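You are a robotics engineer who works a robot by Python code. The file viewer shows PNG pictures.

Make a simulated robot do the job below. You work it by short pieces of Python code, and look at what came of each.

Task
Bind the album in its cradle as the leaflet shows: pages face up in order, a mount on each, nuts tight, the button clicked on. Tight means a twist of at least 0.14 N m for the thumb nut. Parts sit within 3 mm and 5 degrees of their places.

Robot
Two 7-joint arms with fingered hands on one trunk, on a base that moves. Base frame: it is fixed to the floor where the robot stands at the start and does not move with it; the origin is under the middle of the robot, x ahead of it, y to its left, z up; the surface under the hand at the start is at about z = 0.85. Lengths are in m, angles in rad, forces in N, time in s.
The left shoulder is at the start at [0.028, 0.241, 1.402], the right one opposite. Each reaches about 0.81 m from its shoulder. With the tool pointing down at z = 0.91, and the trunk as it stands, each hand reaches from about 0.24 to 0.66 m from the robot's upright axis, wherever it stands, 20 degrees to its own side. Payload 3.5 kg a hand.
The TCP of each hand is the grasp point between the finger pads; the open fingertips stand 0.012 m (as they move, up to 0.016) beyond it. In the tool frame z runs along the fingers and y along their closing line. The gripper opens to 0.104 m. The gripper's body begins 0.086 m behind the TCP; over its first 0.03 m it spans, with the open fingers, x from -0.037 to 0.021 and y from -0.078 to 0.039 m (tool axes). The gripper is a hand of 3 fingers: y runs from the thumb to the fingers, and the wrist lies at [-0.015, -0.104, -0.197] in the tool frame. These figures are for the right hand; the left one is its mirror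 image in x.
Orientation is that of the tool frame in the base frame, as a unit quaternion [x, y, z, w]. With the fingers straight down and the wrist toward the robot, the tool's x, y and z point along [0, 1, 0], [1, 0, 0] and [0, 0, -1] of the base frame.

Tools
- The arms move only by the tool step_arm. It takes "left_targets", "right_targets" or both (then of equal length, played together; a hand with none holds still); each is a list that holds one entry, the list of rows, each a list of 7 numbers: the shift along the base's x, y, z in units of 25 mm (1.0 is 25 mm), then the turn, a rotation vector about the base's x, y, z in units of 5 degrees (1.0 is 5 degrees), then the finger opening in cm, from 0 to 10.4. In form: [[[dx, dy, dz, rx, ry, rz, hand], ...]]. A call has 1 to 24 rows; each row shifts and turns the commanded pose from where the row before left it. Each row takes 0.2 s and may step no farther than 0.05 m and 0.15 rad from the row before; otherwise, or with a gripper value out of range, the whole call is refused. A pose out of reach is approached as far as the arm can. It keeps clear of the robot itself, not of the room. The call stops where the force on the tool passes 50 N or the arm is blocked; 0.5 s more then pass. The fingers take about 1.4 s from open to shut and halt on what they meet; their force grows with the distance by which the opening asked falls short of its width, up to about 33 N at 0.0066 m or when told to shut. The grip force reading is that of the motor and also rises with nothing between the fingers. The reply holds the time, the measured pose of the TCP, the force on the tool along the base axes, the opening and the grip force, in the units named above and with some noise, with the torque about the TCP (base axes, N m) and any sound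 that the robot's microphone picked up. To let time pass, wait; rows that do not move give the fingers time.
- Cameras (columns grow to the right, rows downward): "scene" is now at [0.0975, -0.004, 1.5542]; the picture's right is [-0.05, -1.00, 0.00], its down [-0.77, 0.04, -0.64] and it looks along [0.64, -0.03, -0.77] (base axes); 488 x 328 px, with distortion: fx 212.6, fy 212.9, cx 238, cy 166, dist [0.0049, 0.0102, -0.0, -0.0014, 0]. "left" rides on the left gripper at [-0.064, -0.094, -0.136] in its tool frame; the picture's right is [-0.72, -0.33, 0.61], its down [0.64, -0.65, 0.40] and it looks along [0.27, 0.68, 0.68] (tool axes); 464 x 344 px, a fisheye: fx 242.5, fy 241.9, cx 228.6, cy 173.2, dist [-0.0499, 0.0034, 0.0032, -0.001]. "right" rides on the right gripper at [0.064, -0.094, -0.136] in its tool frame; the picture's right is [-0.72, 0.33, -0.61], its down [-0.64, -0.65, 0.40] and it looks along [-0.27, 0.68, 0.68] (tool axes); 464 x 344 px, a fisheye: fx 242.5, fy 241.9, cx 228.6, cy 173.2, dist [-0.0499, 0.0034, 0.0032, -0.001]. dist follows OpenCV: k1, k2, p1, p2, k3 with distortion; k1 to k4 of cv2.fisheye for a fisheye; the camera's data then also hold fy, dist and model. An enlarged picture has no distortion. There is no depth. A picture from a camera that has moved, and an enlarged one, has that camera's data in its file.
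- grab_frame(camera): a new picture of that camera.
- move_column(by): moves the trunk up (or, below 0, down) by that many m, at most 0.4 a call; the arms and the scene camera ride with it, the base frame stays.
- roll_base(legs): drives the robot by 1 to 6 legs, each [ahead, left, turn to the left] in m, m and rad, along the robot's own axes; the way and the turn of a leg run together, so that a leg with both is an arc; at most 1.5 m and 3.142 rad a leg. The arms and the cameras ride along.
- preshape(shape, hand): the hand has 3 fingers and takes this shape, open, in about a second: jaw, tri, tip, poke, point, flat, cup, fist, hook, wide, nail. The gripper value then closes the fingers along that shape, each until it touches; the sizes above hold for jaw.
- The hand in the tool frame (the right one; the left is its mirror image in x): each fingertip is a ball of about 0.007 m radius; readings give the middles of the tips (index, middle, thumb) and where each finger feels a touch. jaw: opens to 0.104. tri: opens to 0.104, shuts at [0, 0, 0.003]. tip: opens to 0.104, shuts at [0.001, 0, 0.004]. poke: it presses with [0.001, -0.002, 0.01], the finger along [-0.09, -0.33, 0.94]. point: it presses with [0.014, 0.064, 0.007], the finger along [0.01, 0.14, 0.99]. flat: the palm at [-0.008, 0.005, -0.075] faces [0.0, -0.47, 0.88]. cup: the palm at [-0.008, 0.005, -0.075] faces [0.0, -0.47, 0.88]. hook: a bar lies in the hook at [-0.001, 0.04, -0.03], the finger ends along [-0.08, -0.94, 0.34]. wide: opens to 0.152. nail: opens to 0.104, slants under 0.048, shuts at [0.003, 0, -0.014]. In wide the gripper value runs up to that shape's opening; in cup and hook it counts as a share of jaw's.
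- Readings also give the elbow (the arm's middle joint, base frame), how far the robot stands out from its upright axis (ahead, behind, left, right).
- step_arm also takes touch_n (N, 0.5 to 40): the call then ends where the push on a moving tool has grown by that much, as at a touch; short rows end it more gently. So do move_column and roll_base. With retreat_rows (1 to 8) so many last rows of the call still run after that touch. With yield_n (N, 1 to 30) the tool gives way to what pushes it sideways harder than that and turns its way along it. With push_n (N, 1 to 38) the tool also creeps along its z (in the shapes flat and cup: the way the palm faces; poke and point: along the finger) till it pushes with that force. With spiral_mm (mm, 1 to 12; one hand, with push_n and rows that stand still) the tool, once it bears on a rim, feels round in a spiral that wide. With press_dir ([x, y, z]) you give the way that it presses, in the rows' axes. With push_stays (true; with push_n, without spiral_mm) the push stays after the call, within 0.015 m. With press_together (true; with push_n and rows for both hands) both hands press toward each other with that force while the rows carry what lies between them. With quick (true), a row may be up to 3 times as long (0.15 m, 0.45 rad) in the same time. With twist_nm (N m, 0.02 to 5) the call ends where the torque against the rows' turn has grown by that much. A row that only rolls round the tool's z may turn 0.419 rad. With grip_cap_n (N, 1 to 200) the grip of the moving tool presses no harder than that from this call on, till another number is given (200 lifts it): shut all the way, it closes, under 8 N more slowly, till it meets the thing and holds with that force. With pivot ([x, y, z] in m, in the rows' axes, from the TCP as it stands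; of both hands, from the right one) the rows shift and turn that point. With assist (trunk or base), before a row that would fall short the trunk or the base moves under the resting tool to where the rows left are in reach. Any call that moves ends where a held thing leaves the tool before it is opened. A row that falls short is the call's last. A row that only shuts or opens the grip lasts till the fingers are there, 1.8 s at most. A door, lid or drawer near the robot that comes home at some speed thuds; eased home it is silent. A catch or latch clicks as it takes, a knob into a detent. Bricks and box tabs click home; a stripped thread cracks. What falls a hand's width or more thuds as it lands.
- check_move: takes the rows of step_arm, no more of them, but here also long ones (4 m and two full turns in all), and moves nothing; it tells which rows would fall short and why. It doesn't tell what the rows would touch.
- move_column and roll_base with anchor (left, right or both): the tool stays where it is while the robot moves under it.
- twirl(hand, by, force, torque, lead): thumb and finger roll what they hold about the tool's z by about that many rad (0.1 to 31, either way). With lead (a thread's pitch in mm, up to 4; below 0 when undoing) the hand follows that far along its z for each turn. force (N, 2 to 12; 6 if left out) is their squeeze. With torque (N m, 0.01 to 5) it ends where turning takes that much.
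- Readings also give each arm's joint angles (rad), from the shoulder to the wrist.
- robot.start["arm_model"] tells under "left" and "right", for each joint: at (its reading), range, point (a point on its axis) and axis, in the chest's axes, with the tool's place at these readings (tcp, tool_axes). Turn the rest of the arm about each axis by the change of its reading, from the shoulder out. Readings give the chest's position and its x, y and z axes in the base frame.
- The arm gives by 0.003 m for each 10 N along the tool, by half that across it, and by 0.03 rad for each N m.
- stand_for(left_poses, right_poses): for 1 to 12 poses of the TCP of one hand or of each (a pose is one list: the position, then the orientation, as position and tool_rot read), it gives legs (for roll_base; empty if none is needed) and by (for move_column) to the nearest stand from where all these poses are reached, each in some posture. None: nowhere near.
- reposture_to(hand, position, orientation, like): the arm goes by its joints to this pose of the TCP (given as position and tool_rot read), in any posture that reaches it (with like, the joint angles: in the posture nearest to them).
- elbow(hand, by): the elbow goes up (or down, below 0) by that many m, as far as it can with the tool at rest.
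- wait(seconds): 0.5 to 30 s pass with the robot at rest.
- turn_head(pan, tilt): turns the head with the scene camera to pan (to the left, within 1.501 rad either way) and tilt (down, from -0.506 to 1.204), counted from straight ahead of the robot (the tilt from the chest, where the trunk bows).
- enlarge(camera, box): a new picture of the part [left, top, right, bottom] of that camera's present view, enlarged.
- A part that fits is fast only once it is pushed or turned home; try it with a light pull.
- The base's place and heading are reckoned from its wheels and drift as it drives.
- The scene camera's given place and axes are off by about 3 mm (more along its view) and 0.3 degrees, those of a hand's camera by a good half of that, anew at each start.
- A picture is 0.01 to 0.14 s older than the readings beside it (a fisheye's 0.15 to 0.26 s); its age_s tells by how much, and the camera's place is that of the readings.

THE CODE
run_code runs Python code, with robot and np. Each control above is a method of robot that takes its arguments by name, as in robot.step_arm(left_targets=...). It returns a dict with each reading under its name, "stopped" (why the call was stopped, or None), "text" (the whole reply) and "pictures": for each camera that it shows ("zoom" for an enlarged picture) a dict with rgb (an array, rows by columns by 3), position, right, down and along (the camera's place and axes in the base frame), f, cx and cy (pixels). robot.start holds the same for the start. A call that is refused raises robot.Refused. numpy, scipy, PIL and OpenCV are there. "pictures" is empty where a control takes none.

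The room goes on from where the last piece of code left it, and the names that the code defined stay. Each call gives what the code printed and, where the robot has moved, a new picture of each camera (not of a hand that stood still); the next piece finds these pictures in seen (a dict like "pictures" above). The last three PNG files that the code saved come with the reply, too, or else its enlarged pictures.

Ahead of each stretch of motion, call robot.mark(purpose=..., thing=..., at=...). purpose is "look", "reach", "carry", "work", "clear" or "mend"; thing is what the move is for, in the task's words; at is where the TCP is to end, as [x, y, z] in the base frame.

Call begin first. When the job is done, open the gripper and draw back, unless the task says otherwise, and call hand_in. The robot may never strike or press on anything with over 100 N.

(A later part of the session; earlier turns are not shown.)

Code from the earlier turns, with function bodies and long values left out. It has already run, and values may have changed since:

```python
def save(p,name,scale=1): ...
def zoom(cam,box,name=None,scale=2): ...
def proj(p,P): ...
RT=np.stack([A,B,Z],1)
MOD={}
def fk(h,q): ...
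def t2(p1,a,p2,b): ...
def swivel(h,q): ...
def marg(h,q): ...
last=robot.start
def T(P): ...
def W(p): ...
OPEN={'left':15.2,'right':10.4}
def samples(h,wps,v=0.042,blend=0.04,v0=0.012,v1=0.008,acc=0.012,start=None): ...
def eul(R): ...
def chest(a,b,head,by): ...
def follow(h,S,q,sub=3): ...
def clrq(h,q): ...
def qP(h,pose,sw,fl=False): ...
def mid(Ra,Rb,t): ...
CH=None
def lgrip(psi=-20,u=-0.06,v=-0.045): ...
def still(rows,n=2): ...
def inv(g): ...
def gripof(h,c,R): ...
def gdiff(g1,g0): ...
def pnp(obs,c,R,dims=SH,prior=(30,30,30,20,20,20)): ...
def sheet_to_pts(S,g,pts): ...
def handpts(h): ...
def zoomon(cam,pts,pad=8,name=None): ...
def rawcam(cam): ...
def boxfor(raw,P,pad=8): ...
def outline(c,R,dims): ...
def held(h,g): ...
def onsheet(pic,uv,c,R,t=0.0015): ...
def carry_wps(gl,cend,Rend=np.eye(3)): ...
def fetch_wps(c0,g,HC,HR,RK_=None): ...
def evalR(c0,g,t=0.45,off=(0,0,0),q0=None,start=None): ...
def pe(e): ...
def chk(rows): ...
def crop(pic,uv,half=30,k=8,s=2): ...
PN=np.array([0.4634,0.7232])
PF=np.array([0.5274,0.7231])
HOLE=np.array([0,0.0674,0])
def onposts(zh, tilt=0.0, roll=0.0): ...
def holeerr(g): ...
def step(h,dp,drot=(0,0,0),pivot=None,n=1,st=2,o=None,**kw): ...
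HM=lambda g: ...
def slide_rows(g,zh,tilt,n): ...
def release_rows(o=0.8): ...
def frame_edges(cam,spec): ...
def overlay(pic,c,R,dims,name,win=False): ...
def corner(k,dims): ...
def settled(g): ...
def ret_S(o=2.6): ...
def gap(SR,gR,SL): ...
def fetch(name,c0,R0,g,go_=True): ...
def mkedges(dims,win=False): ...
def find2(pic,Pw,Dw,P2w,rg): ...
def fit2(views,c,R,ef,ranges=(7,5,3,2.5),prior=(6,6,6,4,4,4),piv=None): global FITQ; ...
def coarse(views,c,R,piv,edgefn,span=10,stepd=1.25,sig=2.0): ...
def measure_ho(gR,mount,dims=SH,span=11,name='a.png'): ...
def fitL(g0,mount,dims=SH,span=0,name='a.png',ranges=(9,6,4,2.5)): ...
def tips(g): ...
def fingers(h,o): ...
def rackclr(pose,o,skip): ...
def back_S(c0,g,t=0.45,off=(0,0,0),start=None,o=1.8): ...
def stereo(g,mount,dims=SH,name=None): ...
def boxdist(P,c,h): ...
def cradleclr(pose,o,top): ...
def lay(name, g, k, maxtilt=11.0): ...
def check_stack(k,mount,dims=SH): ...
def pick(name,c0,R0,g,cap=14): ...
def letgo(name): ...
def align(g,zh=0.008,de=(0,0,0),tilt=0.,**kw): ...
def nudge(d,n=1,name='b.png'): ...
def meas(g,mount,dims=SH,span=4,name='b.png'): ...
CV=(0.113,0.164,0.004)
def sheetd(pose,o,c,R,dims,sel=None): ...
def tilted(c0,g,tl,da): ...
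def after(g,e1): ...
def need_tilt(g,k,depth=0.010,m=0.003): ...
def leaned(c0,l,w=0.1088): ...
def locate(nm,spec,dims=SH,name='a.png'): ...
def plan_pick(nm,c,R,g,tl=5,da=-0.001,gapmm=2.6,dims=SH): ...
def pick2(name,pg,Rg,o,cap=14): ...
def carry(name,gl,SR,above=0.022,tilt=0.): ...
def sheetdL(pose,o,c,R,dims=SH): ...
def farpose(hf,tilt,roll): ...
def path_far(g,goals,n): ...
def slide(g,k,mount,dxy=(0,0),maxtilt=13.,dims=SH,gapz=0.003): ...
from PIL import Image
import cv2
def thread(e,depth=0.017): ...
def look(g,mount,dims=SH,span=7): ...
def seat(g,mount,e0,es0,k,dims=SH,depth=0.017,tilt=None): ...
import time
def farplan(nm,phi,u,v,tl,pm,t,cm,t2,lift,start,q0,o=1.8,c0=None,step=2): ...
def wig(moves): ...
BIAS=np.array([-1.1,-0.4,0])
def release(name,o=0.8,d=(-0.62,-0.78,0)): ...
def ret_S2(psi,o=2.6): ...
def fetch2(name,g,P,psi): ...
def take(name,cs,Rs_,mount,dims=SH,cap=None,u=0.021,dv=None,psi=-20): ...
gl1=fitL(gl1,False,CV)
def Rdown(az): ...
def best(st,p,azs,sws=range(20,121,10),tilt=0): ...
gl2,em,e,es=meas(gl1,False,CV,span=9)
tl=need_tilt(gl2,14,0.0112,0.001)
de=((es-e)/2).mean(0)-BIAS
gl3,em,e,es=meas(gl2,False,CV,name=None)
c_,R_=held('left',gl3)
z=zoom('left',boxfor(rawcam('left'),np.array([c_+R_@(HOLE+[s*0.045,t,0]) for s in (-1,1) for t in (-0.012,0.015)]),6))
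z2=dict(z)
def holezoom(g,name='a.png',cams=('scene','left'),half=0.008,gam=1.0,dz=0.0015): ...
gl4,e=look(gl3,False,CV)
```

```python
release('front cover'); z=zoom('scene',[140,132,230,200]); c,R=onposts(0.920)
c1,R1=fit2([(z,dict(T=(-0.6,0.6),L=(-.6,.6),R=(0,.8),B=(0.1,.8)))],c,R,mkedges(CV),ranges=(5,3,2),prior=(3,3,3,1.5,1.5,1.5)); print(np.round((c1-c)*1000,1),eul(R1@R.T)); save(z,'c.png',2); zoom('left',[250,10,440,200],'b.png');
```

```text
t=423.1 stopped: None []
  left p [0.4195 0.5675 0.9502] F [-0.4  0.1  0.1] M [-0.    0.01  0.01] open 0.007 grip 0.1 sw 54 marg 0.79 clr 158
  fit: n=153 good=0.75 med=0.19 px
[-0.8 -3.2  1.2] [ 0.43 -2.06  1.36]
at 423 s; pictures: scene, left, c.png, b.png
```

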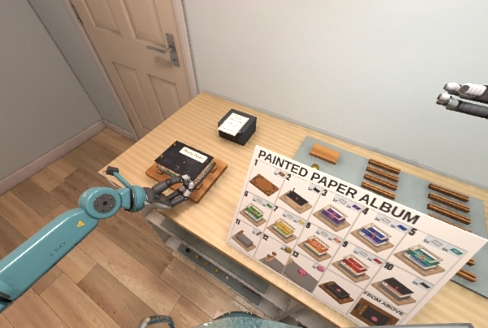

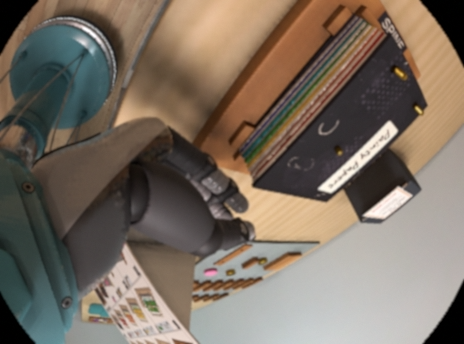

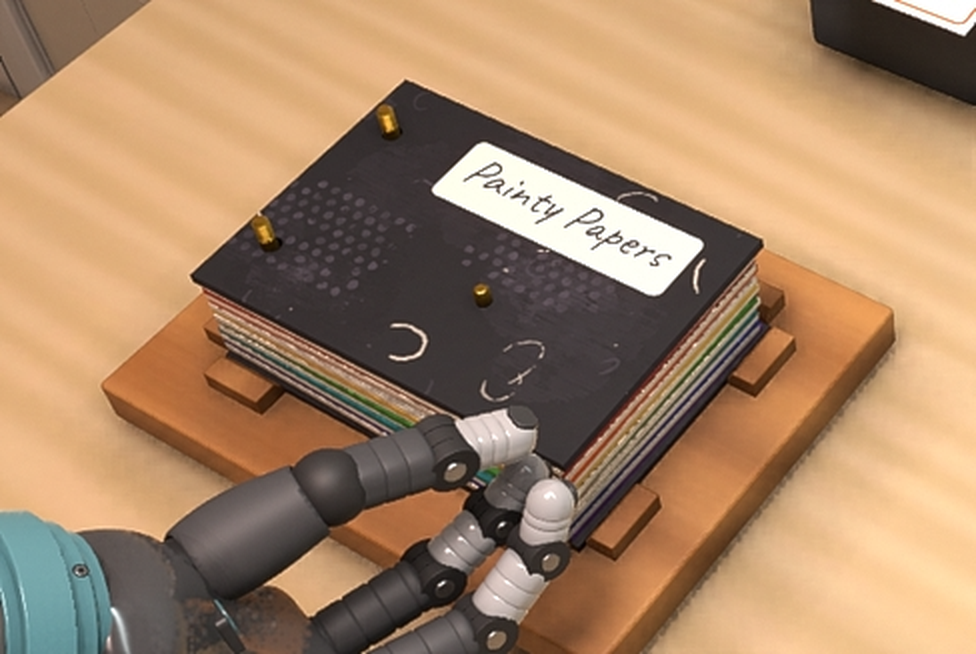

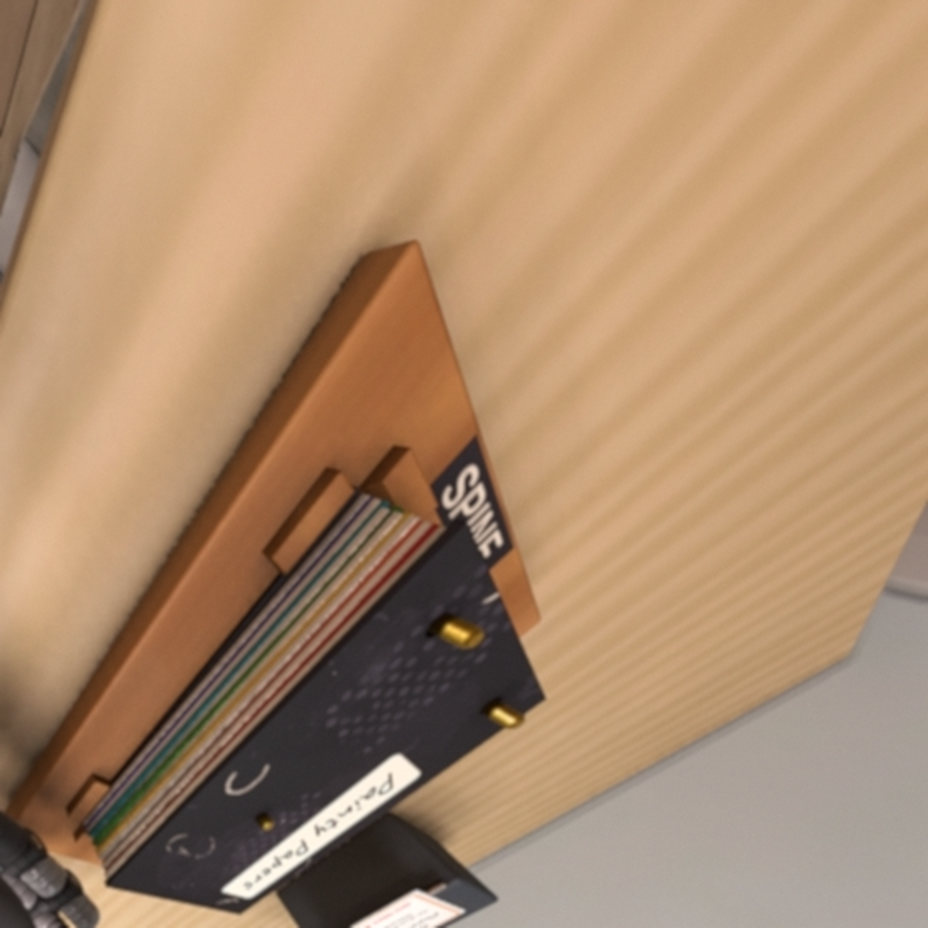

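```python
zl=zoom('left',[325,45,435,155]); z2=dict(zl); z2['rgb']=(255*(zl['rgb']/255.)**0.6).astype(np.uint8); save(z2,'a.png',2)
zs=zoom('scene',[153,137,201,169]); z2=dict(zs); z2['rgb']=(255*(zs['rgb']/255.)**0.6).astype(np.uint8); save(z2,'b.png',2)
c1,R1=fit2([(z,dict(T=(-0.8,0.8),L=(-.8,.8),R=(0,.8),B=(0.1,.8)))],*onposts(0.920),mkedges(CV),ranges=(5,3,2),prior=(3,3,0.3,0.1,0.1,1.5)); print(np.round((c1-c)*1000,1),eul(R1@R.T)); overlay(z,c1,R1,CV,'c.png',False)
```

```text
fit: n=160 good=0.51 med=0.36 px
[ 0.7 -1.6  0.1] [ 0.02 -0.02  1.17]
at 423 s; pictures: a.png, b.png, c.png
```

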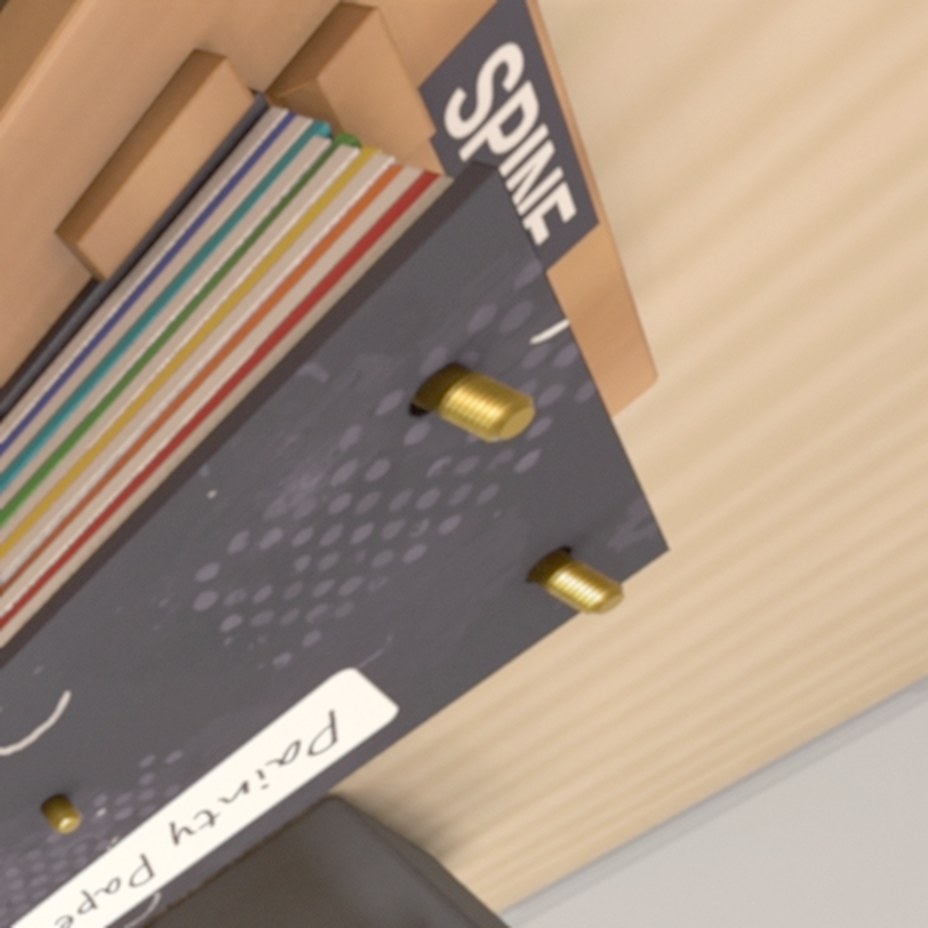

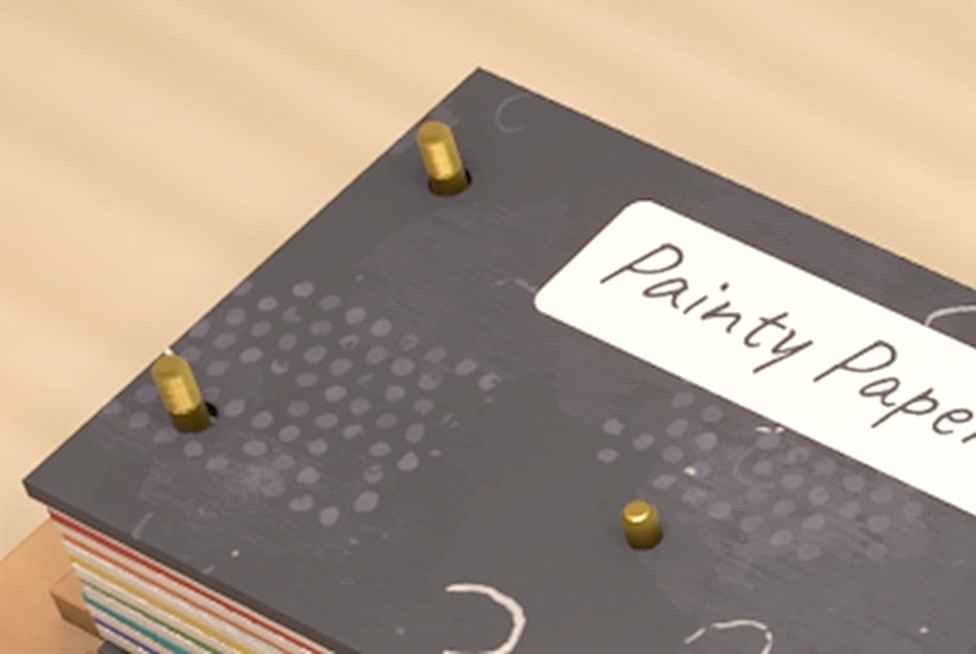

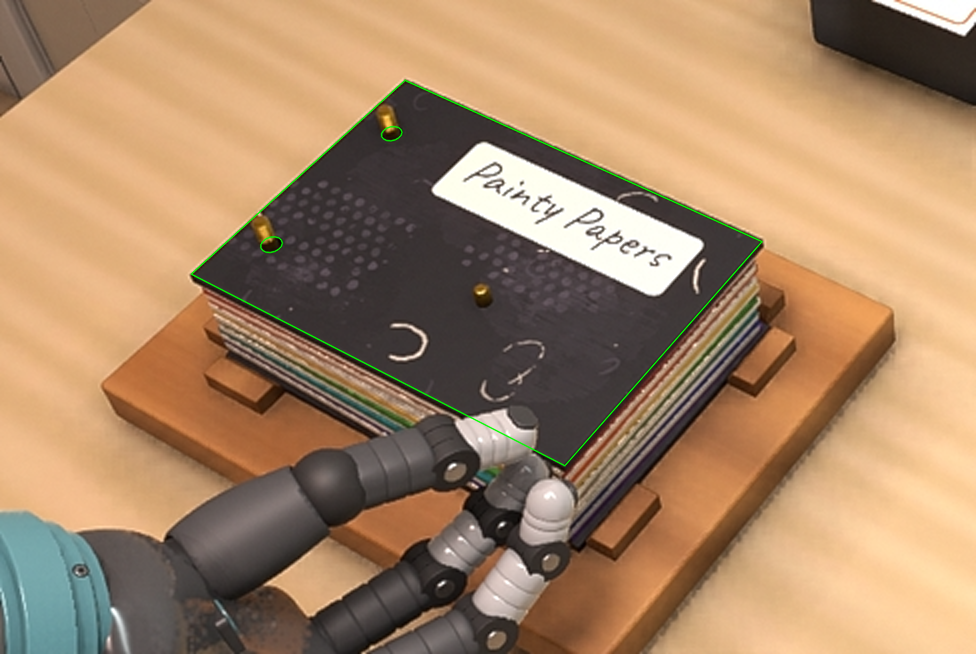

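```python
for nm,a_,b_ in [('near tip',(518,420),(170,364)),('far tip',(612,601),(433,131)),('stud',(68,824),(638,510)),('near hole',(441,391),(196,417)),('far hole',(551,567),(450,181)),('TL',(668,549),(479,68)),('BL',(497,168),(23,482))]:
    print(nm,t2(zl,a_,zs,b_))
PARTS=np.array([[0.628,0.35,0.862],[0.61,0.23,0.862],[0.76,0.28,0.87],[0.70,0.16,0.87],[0.61,0.17,0.87]])
zR=zoom('right',boxfor(rawcam('right'),PARTS,8),'a.png'); zL=zoom('left',boxfor(rawcam('left'),PARTS,8),'b.png'); zS=zoom('scene',[295,140,350,180],'c.png')
```

```text
near tip (array([0.4636, 0.7228, 0.9324]), 0.4)
far tip (array([0.528 , 0.7233, 0.932 ]), 0.4)
stud (array([0.4826, 0.6401, 0.9258]), 0.7)
near hole (array([0.4637, 0.7219, 0.9199]), 0.2)
far hole (array([0.528, 0.723, 0.92 ]), 0.4)
TL (array([0.5532, 0.7388, 0.9187]), 0.7)
BL (array([0.4381, 0.7361, 0.9195]), 0.5)
at 423 s; pictures: a.png, b.png, c.png
```

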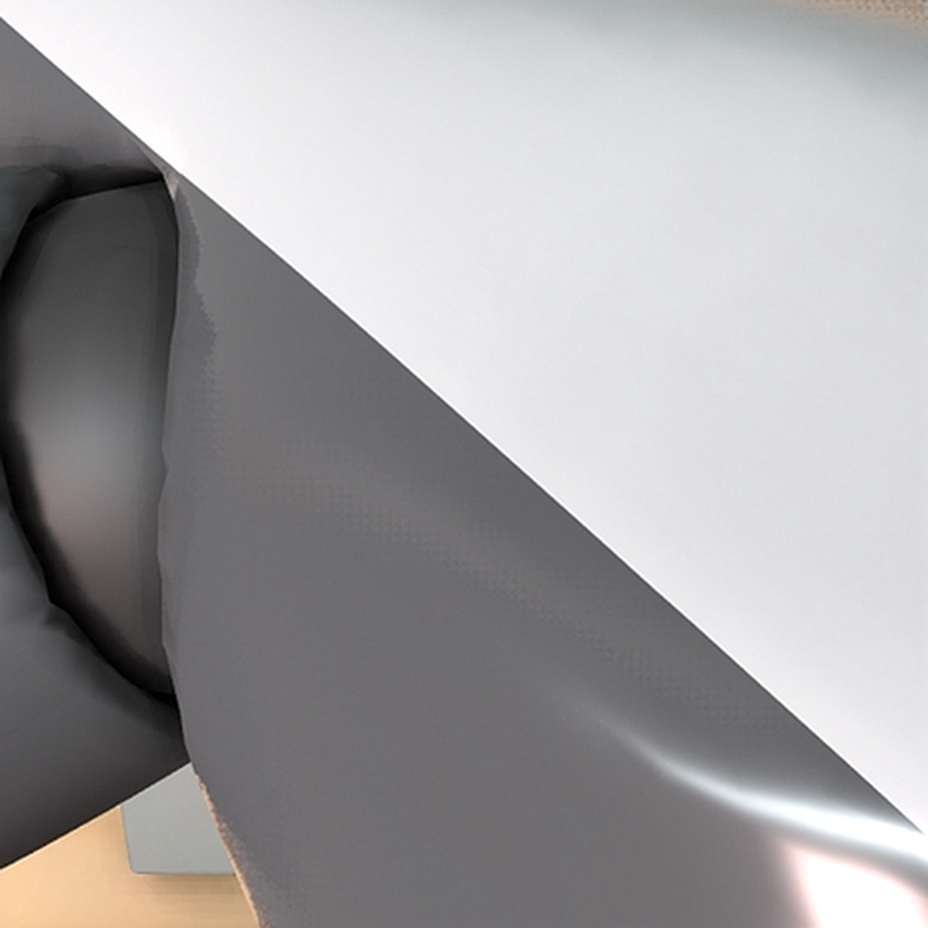

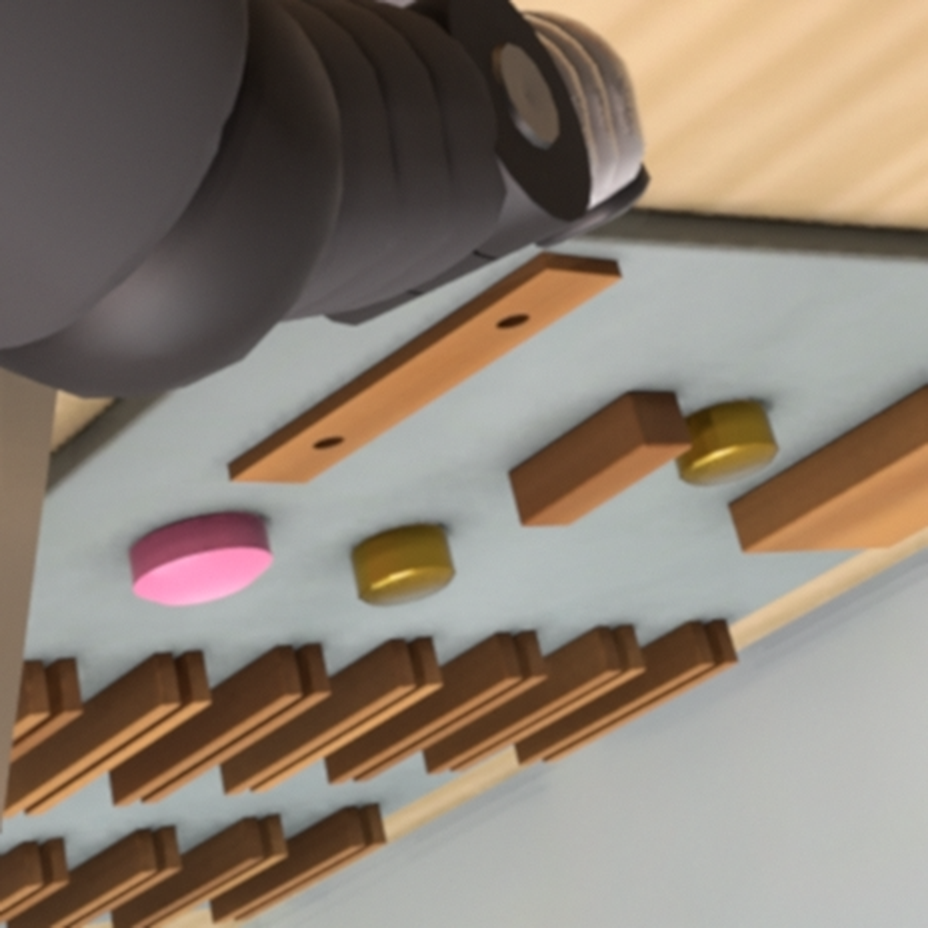

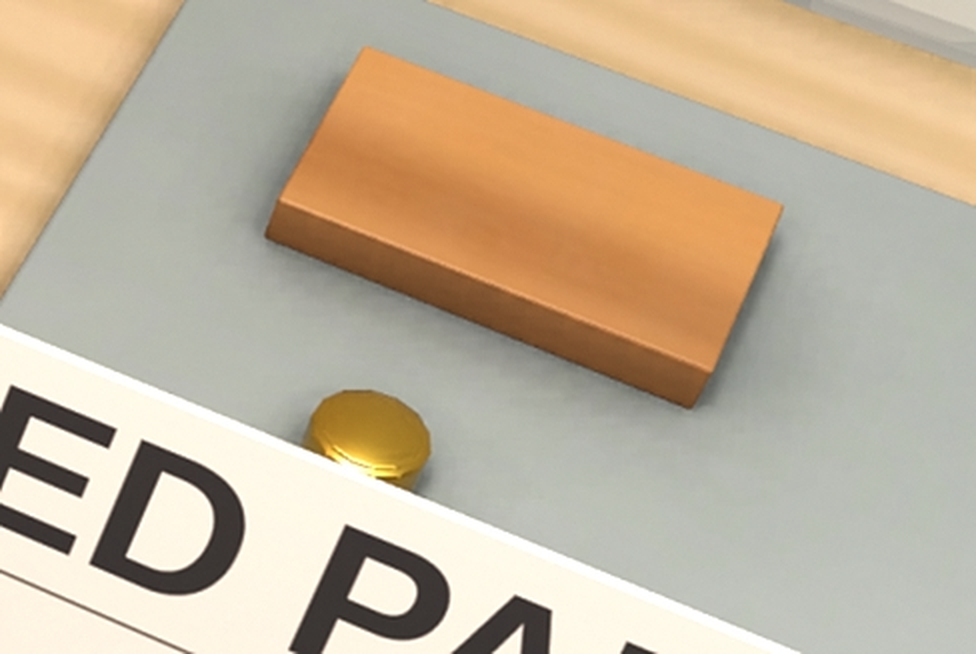

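```python
zoom('scene',[228,218,330,292],'a.png'); zoom('scene',[315,245,425,328],'b.png'); zoom('scene',[225,140,480,328],'c.png');
```

```text
at 423 s; pictures: a.png, b.png, c.png
```

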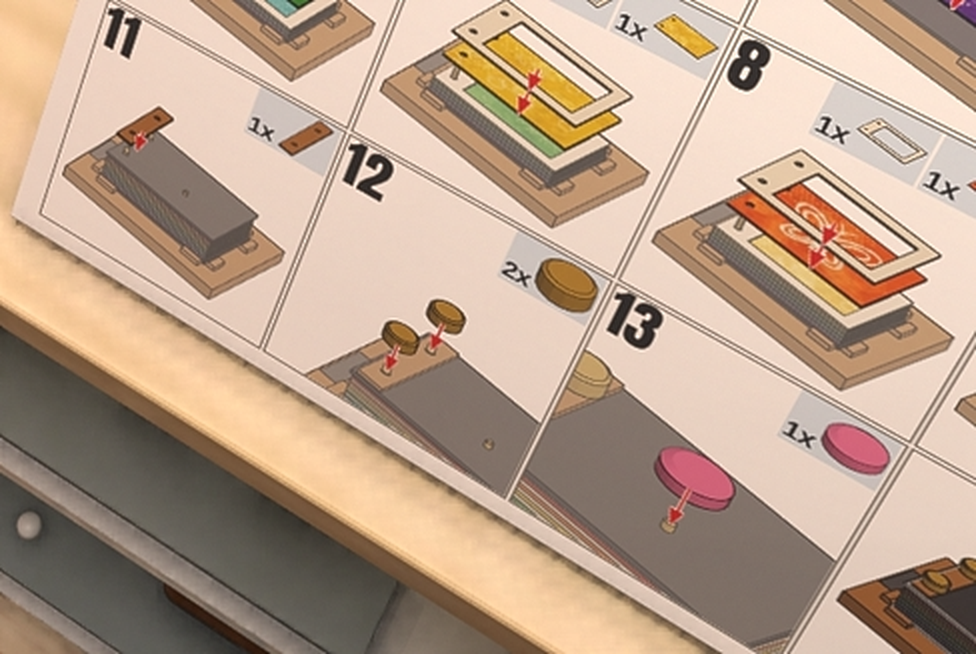

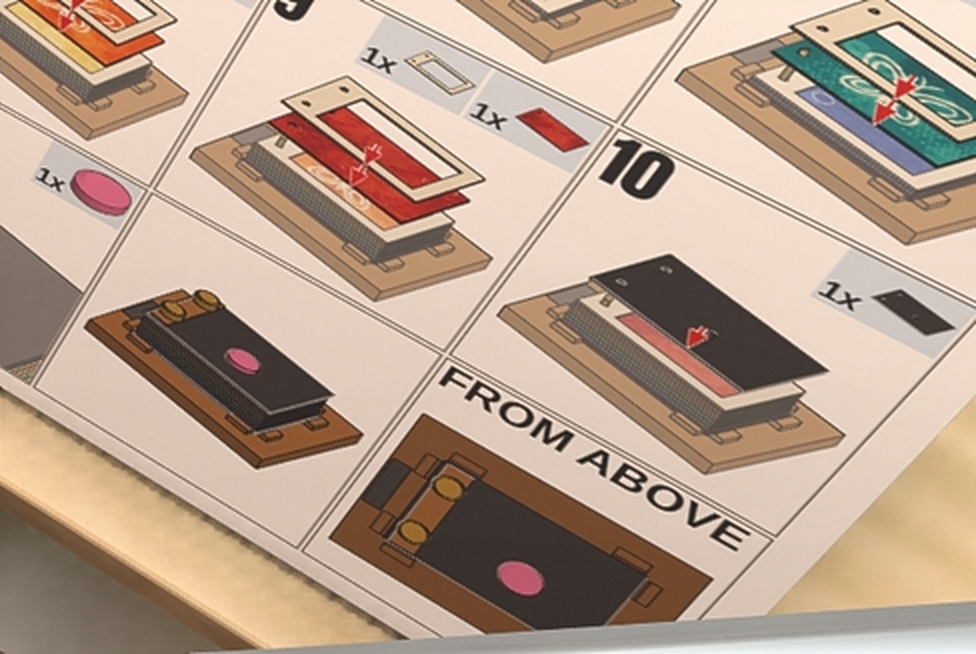

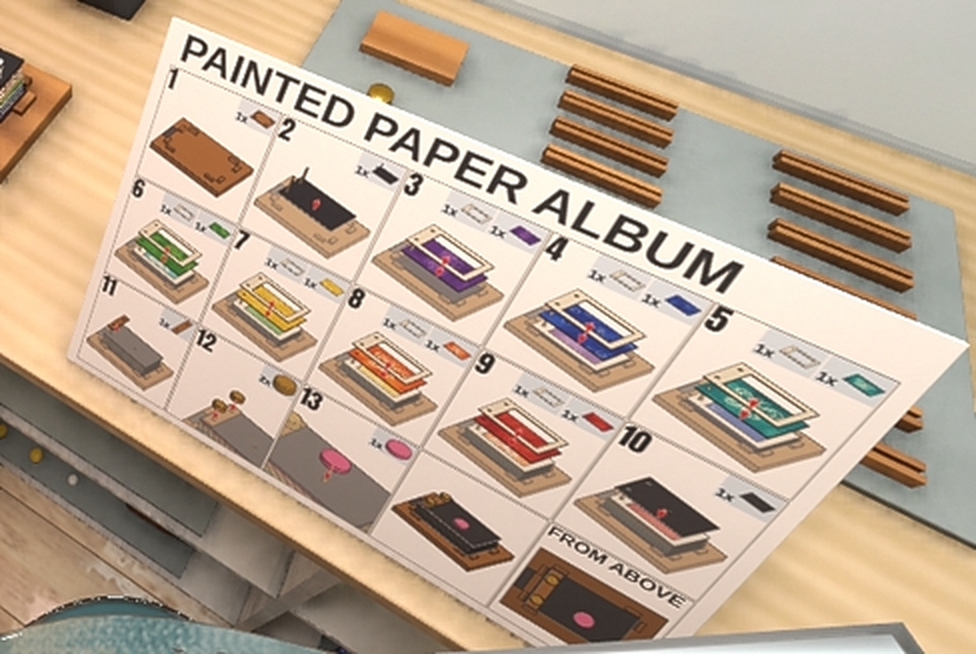

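```python
PS=dict(strip=(0.628,0.291),nutA=(0.743,0.261),nutB=(0.696,0.183),btn=(0.629,0.19)); STUD=np.array([0.4826,0.6401])
def legs(p0,az0,p1,az1,zc=1.02,via=(0.63,0.50)):
    P=lambda xy,z:np.r_[xy[:2],z]
    return [(P(p0,p0[2]+0.07),Rdown(az0)),(P(via,zc),Rdown((az0+az1)/2)),(P(p1,p1[2]+0.06),Rdown(az1)),(np.array(p1),Rdown(az1))]
def seq(st,sw0,azp,azq,azs=270.,zc=1.02,via=(0.63,0.50),verbose=False):
    global CH; CH=chest(*st)
    try:
        stops=[(np.r_[PS['strip'],0.874],174.4),(np.r_[(PN+PF)/2,0.935],azs),(np.r_[PS['nutA'],0.868],azp),(np.r_[PF,0.93],azq),(np.r_[PS['nutB'],0.868],azp),(np.r_[PN,0.93],azq),(np.r_[PS['btn'],0.868],azp),(np.r_[STUD,0.928],azq)]
        q=qP('left',(stops[0][0],Rdown(174.4)),sw0)
        if q is None: return -9,
        m=[];c=[];sw=[]
        for (p0,a0),(p1,a1) in zip(stops[:-1],stops[1:]):
            S=samples('left',legs(p0,a0,p1,a1,zc,via),v=0.06,v0=0.04,v1=0.04,blend=0.05,start=(p0,Rdown(a0))); Q=follow('left',S,q,1); q=Q[-1]
            m.append(min(marg('left',x) for x in Q)); c.append(min(clrq('left',x) for x in Q)); sw.append(swivel('left',q))
            if verbose: print(np.round(q,2),round(m[-1],2),round(1000*c[-1]),round(sw[-1]))
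        return min(min(m)/0.3,min(c)/0.035),np.round(m,2),np.round(1000*np.array(c)),np.round(sw)
    finally: CH=None
t0=time.time(); res=[]
for b,hd in [(0.2,-45),(0.27,-45),(0.27,-55),(0.2,-35)]:
  for sw0 in (100,112):
    for azs,azp,azq in [(270,280,270),(90,-60+0,0),(270,240,270)]:
        if azs==90: continue
        o=seq((0.088,b,np.radians(hd),-0.09),sw0,azp,azq,azs); res.append((o[0],b,hd,sw0,azp,azq,o[1:]))
print(time.time()-t0); res.sort(key=lambda x:-x[0])
for r_ in res[:10]: print(r_)
```

```text
8.081348180770874
(np.float64(0.27493152854084124), 0.27, -45, 112, 280, 270, (array([0.16, 0.14, 0.24, 0.23, 0.09, 0.08, 0.17]), array([106., 104., 114.,  74.,  76.,  39.,  38.]), array([116., 112., 116., 105., 122., 101., 131.])))
(np.float64(0.114728038131419), 0.27, -45, 112, 240, 270, (array([0.16, 0.14, 0.24, 0.23, 0.04, 0.04, 0.03]), array([106.,  46.,  86.,  65.,  91.,  84.,  97.]), array([116., 116., 113., 111., 112., 113., 110.])))
(np.float64(0.0), 0.2, -45, 100, 280, 270, (array([0.  , 0.  , 0.  , 0.07, 0.  , 0.  , 0.  ]), array([ 81.,  81., 101.,  57.,  75.,  27.,  38.]), array([137., 107., 123., 100., 141.,  96., 146.])))
(np.float64(0.0), 0.2, -45, 100, 240, 270, (array([0.  , 0.01, 0.  , 0.1 , 0.  , 0.  , 0.  ]), array([81., 43., 66., 54., 74., 57., 74.]), array([137.,  99., 123., 101., 142., 100., 146.])))
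(np.float64(0.0), 0.2, -45, 112, 280, 270, (array([0.09, 0.17, 0.  , 0.11, 0.  , 0.  , 0.  ]), array([100.,  88., 107.,  59.,  76.,  27.,  38.]), array([128., 114., 121., 102., 141.,  96., 146.])))
(np.float64(0.0), 0.2, -45, 112, 240, 270, (array([0.09, 0.21, 0.  , 0.13, 0.  , 0.02, 0.  ]), array([100.,  49.,  77.,  57.,  76.,  58.,  75.]), array([128., 111., 122., 103., 141., 101., 146.])))
(np.float64(0.0), 0.27, -45, 100, 280, 270, (array([0.1 , 0.07, 0.  , 0.  , 0.  , 0.  , 0.  ]), array([ 90.,  90., 107.,  44.,  57.,  23.,  27.]), array([139.,  92., 143.,  76., 146.,  69., 146.])))
(np.float64(0.0), 0.27, -45, 100, 240, 270, (array([0.1 , 0.09, 0.  , 0.  , 0.  , 0.  , 0.  ]), array([90., 38., 67., 35., 56., 52., 67.]), array([139.,  89., 143.,  83., 147.,  85., 146.])))
(np.float64(0.0), 0.27, -55, 100, 280, 270, (array([0.  , 0.  , 0.  , 0.  , 0.  , 0.  , 0.01]), array([ 97., 114., 114.,  61.,  76.,  39.,  38.]), array([146., 116., 140.,  87., 141., 127., 138.])))
(np.float64(0.0), 0.27, -55, 100, 240, 270, (array([0., 0., 0., 0., 0., 0., 0.]), array([97., 69., 96., 65., 86., 83., 97.]), array([146., 108., 143.,  99., 147., 103., 147.])))
at 423 s; pictures: none, as the robot has not moved
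```

```python
def seq2(x,verbose=False,cut=0.3):
    global CH; b,hd,by,sw0,azs,azp,azq,zc,va,vb=x; CH=chest(0.088,b,np.radians(hd),by)
    try:
        stops=[(np.r_[PS['strip'],0.874],174.4),(np.r_[(PN+PF)/2,0.935],azs),(np.r_[PS['nutA'],0.868],azp),(np.r_[PF,0.93],azq),(np.r_[PS['nutB'],0.868],azp),(np.r_[PN,0.93],azq),(np.r_[PS['btn'],0.868],azp),(np.r_[STUD,0.928],azq)]
        q=qP('left',(stops[0][0],Rdown(174.4)),sw0)
        if q is None: return -9,
        sc=min(marg('left',q)/0.3,clrq('left',q)/0.035)
        if sc<cut: return sc-8,
        m=[];c=[];sw=[]
        for i,((p0,a0),(p1,a1)) in enumerate(zip(stops[:-1],stops[1:])):
            S=samples('left',legs(p0,a0,p1,a1,zc,(va,vb)),v=0.07,v0=0.05,v1=0.05,blend=0.05,start=(p0,Rdown(a0))); Q=follow('left',S,q,1); q=Q[-1]
            err=np.linalg.norm(CH[0]+CH[1]@fk('left',q)[0]-p1)
            m.append(min(marg('left',y) for y in Q)-10*max(0,err-0.002)); c.append(min(clrq('left',y) for y in Q)); sw.append(swivel('left',q)); sc=min(sc,m[-1]/0.3,c[-1]/0.035)
            if verbose: print(np.round(q,2),round(m[-1],2),round(1000*c[-1]),round(sw[-1]),'j2',np.round([Q[:,1].min(),Q[:,1].max()],2))
            if sc<cut: return sc-7+i,
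        return sc,np.round(m,2),np.round(1000*np.array(c)),np.round(sw)
    finally: CH=None
rng=np.random.default_rng(0); t0=time.time(); res=[]
while time.time()-t0<100:
    x=(rng.uniform(0.15,0.65),rng.uniform(-85,-15),rng.choice([-0.09,-0.09,-0.03,-0.15]),rng.uniform(40,130),rng.choice([90,270]),rng.uniform(170,310),0,rng.uniform(0.98,1.08),0.63,0.5)
    x=x[:6]+(x[5]+rng.uniform(-90,50),)+x[7:]
    res.append((seq2(x),x))
res.sort(key=lambda r:-r[0][0]); print(len(res))
for r_ in res[:12]: print(np.round(r_[1],2),r_[0])
```

```text
3715
[  0.27 -36.58  -0.09 104.82 270.   275.24 224.27   1.07   0.63   0.5 ] (np.float64(0.7460220727162363), array([0.33, 0.32, 0.22, 0.35, 0.3 , 0.38, 0.53]), array([ 86.,  79., 108.,  57.,  83.,  45.,  50.]), array([115.,  99., 137.,  98., 132.,  99., 130.]))
[  0.33 -37.46  -0.15  85.37 270.   248.01 182.26   1.07   0.63   0.5 ] (np.float64(0.4711508588432908), array([0.2 , 0.21, 0.14, 0.17, 0.15, 0.15, 0.22]), array([67., 40., 67., 23., 42., 51., 52.]), array([118.,  69., 125.,  63., 135.,  59., 132.]))
[  0.22 -44.88  -0.09 116.76 270.   290.57 249.24   1.06   0.63   0.5 ] (np.float64(0.4117499497203422), array([0.19, 0.16, 0.22, 0.27, 0.17, 0.17, 0.12]), array([100.,  97., 104.,  71.,  72.,  28.,  26.]), array([104., 121., 104., 118., 106., 114., 103.]))
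[  0.2  -32.41  -0.15 103.77 270.   246.12 278.47   1.08   0.63   0.5 ] (np.float64(0.3827216126251824), array([0.11, 0.3 , 0.36, 0.35, 0.22, 0.22, 0.15]), array([62., 15., 48., 29., 57., 53., 73.]), array([ 93., 105.,  90., 105.,  82., 109.,  78.]))
[  0.24 -26.04  -0.15  89.08 270.   270.68 232.17   1.03   0.63   0.5 ] (np.float64(0.34434165752434626), array([0.14, 0.38, 0.31, 0.28, 0.4 , 0.41, 0.5 ]), array([37., 43., 64., 22., 40., 28., 31.]), array([120.,  80., 120.,  79., 127.,  80., 122.]))
[  0.17 -45.24  -0.15 106.7  270.   304.36 300.62   1.     0.63   0.5 ] (np.float64(-3.0),)
[  0.26 -42.07  -0.09 100.04 270.   281.61 311.36   1.07   0.63   0.5 ] (np.float64(-3.0),)
[  0.5  -70.61  -0.09  62.39 270.   289.65 270.91   1.07   0.63   0.5 ] (np.float64(-3.0),)
[  0.48 -73.35  -0.09  61.48 270.   292.25 256.17   1.07   0.63   0.5 ] (np.float64(-3.0),)
[  0.28 -40.53  -0.09 106.97 270.   277.3  301.84   1.05   0.63   0.5 ] (np.float64(-3.0),)
[  0.48 -71.05  -0.09  54.59 270.   302.12 245.52   1.04   0.63   0.5 ] (np.float64(-3.0),)
[  0.28 -41.82  -0.15  84.49 270.   272.99 221.     1.07   0.63   0.5 ] (np.float64(-4.703279161164027),)
at 423 s; pictures: none, as the robot has not moved
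```

```python
print(last['text'])
s=rawcam('scene'); save(s,'s.png',2)
l=rawcam('left'); save(l,'l.png',2)
r_=rawcam('right'); save(r_,'r.png',2)
print(PS, PN, PF, STUD, OPEN, MOD['left']['lim'])
```

```text
time: 423.1
left_position: [0.597, 0.3599, 0.9502]
left_tool_rot: [0.344, -0.607, 0.672, -0.247]
left_contact_force: [-0.3, 0.2, 0.1]
left_mean force: [-0.08, -0.43, -0.09]
left_moment: [0.0, 0.01, 0.01]
left_opening: 0.007
left_finger_force: 0.1
left_shape: jaw
left_fingertips: [[-0.0054, 0.0112, 0.0045], [0.0106, 0.0114, 0.0032], [0.0011, -0.0121, 0.0034]]
left_joint angles: [0.312, 0.681, -0.613, 1.724, -1.859, 0.724, -0.536]
left_elbow: [0.1767, 0.5685, 1.0805]
right_position: [0.6097, -0.1371, 1.2758]
right_tool_rot: [-0.604, -0.237, -0.426, 0.63]
right_contact_force: [-0.2, 0.0, 0.1]
right_mean force: [0.04, -0.05, 0.28]
right_moment: [0.01, 0.0, -0.03]
right_opening: 0.0215
right_finger_force: 0.0
right_shape: jaw
right_fingertips: [[0.0062, 0.0164, 0.0037], [-0.0117, 0.0176, 0.0035], [0.0004, -0.0176, 0.003]]
right_joint angles: [-0.332, 0.887, 0.857, 2.15, 1.859, -0.983, 1.583]
right_elbow: [0.2352, -0.3416, 1.1427]
left joints allow a turn about the tool's z of: [3.316, -1.92]
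trunk travel left (down, up): [-0.407, 0.348]
robot x, y, heading: [0.1416, 0.1351, 0.208]
stands out: [0.507, 0.24, 0.495, 0.571]
chest position: [0.1639, 0.1403, 1.3122]
chest axes: [[0.9768, 0.2061, -0.0584], [-0.2064, 0.9785, 0.0], [0.0571, 0.0121, 0.9983]]
head pan, tilt: [-0.052, 0.88]
{'strip': (0.628, 0.291), 'nutA': (0.743, 0.261), 'nutB': (0.696, 0.183), 'btn': (0.629, 0.19)} [0.4634 0.7232] [0.5274 0.7231] [0.4826 0.6401] {'left': 0.8, 'right': 2.0} [[-1.1519  2.9671]
 [-0.4014  2.5656]
 [-2.5656  2.5656]
 [ 0.0349  2.5133]
 [-2.8623  2.8623]
 [-2.0071  2.0071]
 [-3.002   3.002 ]]
at 423 s; pictures: s.png, l.png, r.png
```

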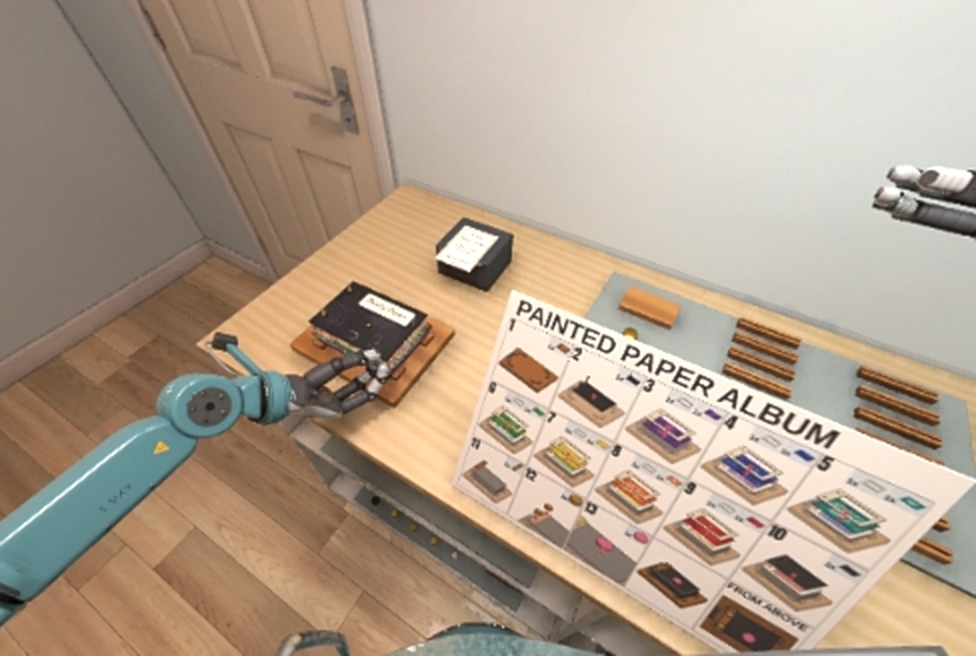

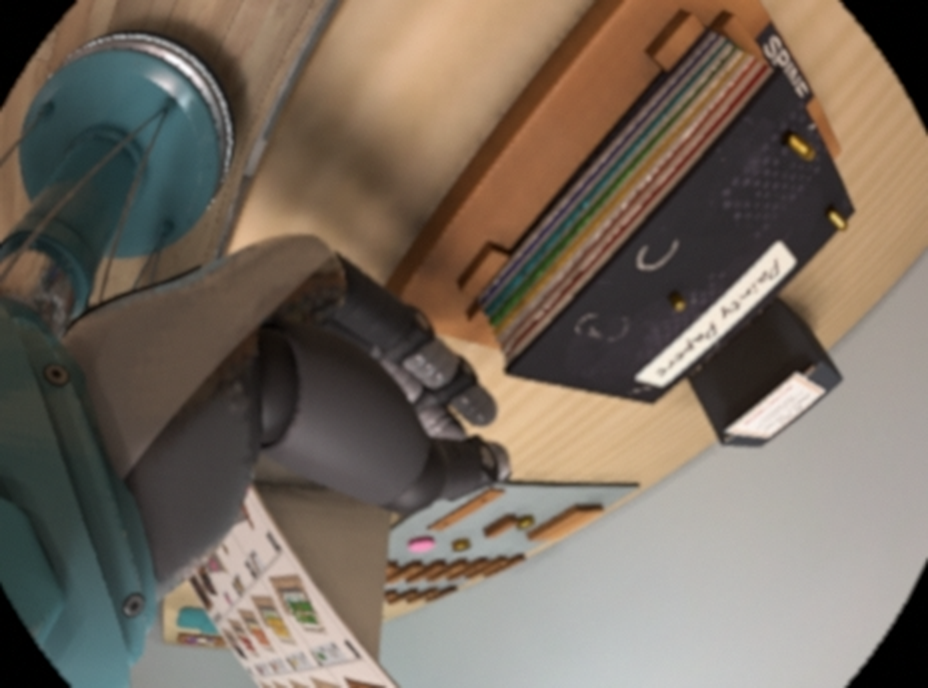

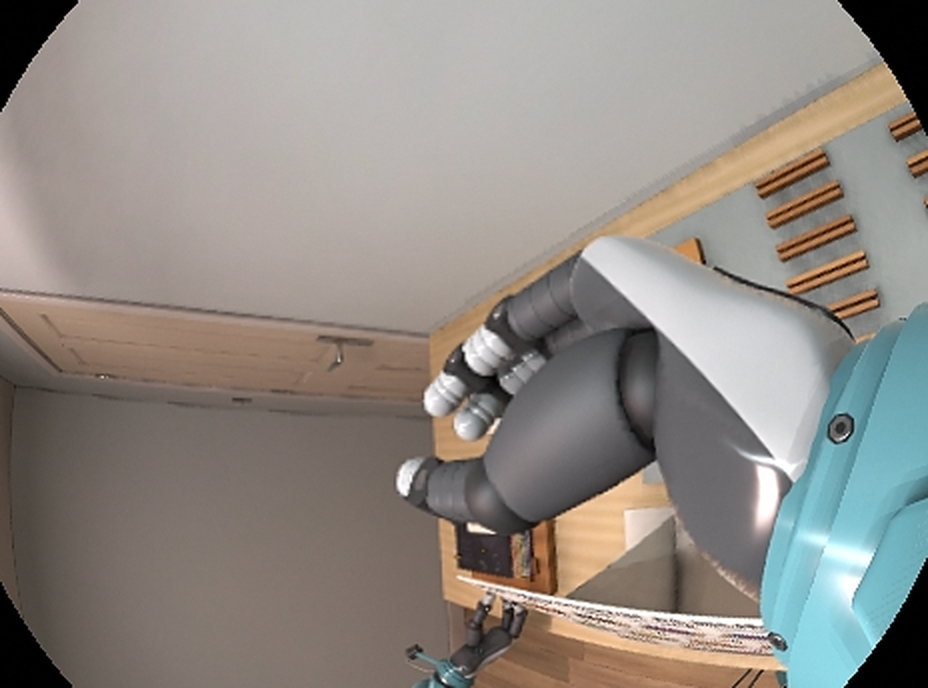

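```python
z1=zoom('scene',[226,222,326,300],'a.png',2)
z2=zoom('scene',[310,270,410,328],'b.png',2)
z3=zoom('left',[185,225,325,310],'c.png',2)
```

```text
at 423 s; pictures: a.png, b.png, c.png
```

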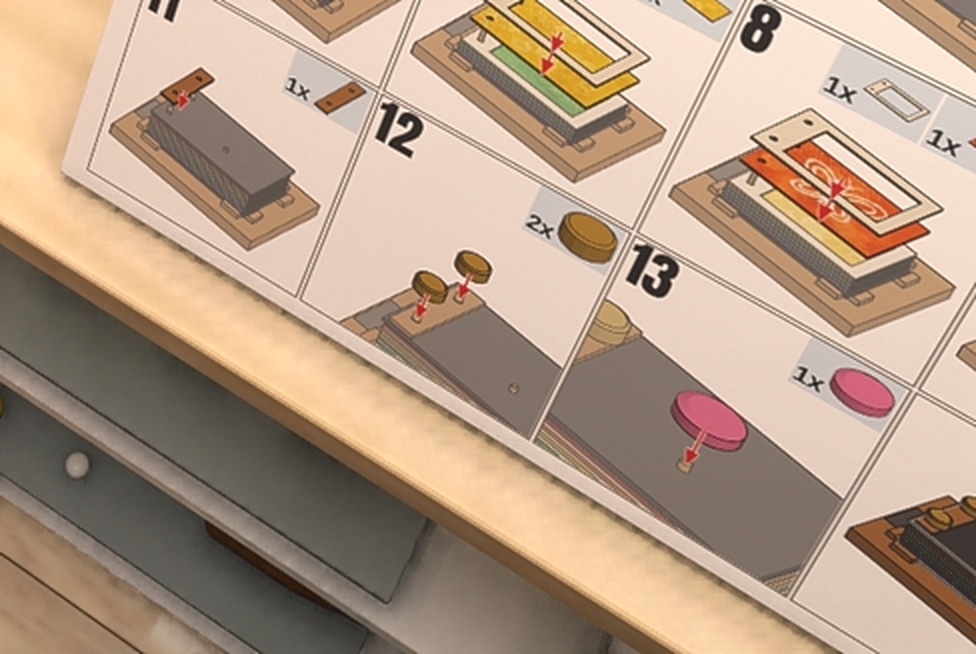

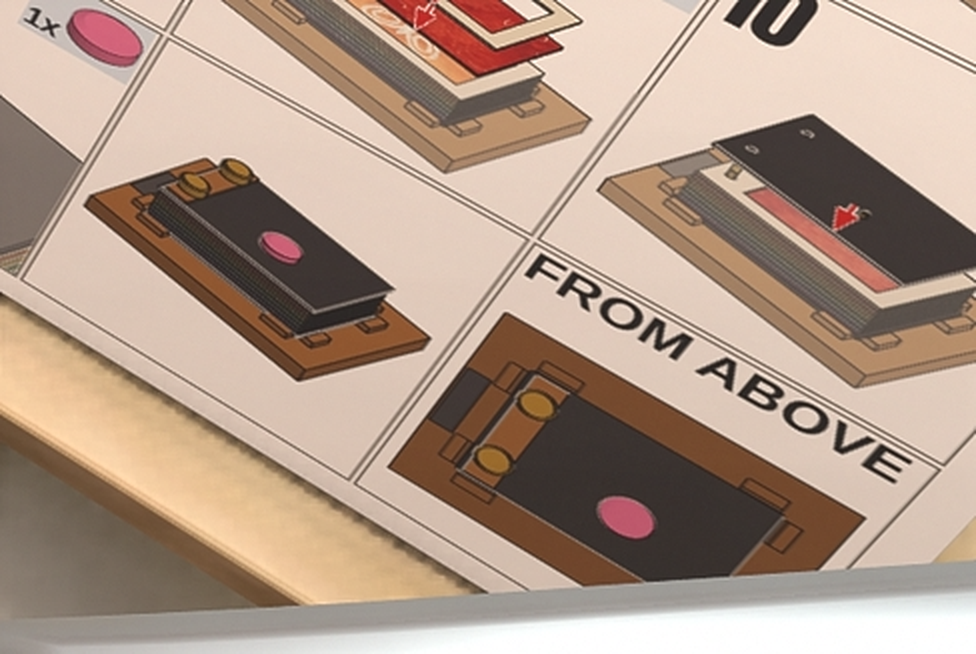

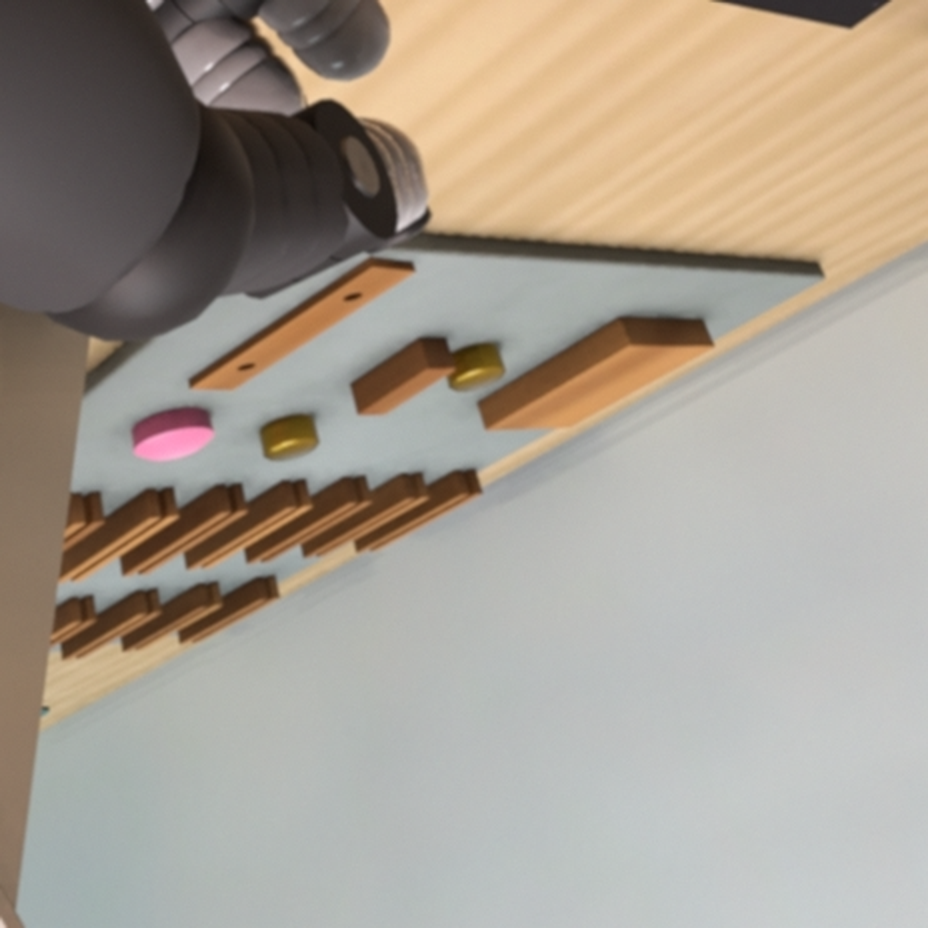

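```python
import time
print(best[:3] if isinstance(best,list) else best)
x0=(0.27,-36.6,-0.09,105,270,275,224,1.07,0.63,0.50)
t=time.time(); print(seq2(x0,True,cut=-9)); print(time.time()-t)
```

```text
<function best at 0x7f1444cb00e0>
[ 1.68  2.19 -2.23  1.32  2.38 -1.24 -2.15] 0.33 86 115 j2 [0.75 2.24]
[ 1.09  0.86 -1.52  0.88  2.24 -0.73 -1.28] 0.32 78 100 j2 [0.86 2.24]
[ 1.29  1.75 -2.17  1.1   2.47 -1.41 -2.8 ] 0.21 107 137 j2 [0.96 1.91]
[ 1.13  0.8  -1.59  1.1   1.99 -0.57 -0.91] 0.34 57 98 j2 [0.8  1.93]
[ 1.38  1.98 -2.19  1.38  2.29 -1.34 -2.71] 0.29 84 131 j2 [0.88 2.08]
[ 1.11  0.93 -1.65  1.47  1.58 -0.44 -0.44] 0.37 46 100 j2 [0.93 2.1 ]
[ 1.23  1.91 -2.03  1.61  2.3  -1.18 -2.49] 0.52 50 130 j2 [1.01 2.02]
(np.float64(0.6834347335805457), array([0.33, 0.32, 0.21, 0.34, 0.29, 0.37, 0.52]), array([ 86.,  78., 107.,  57.,  84.,  46.,  50.]), array([115., 100., 137.,  98., 131., 100., 130.]))
0.4246809482574463
at 423 s; pictures: none, as the robot has not moved
```

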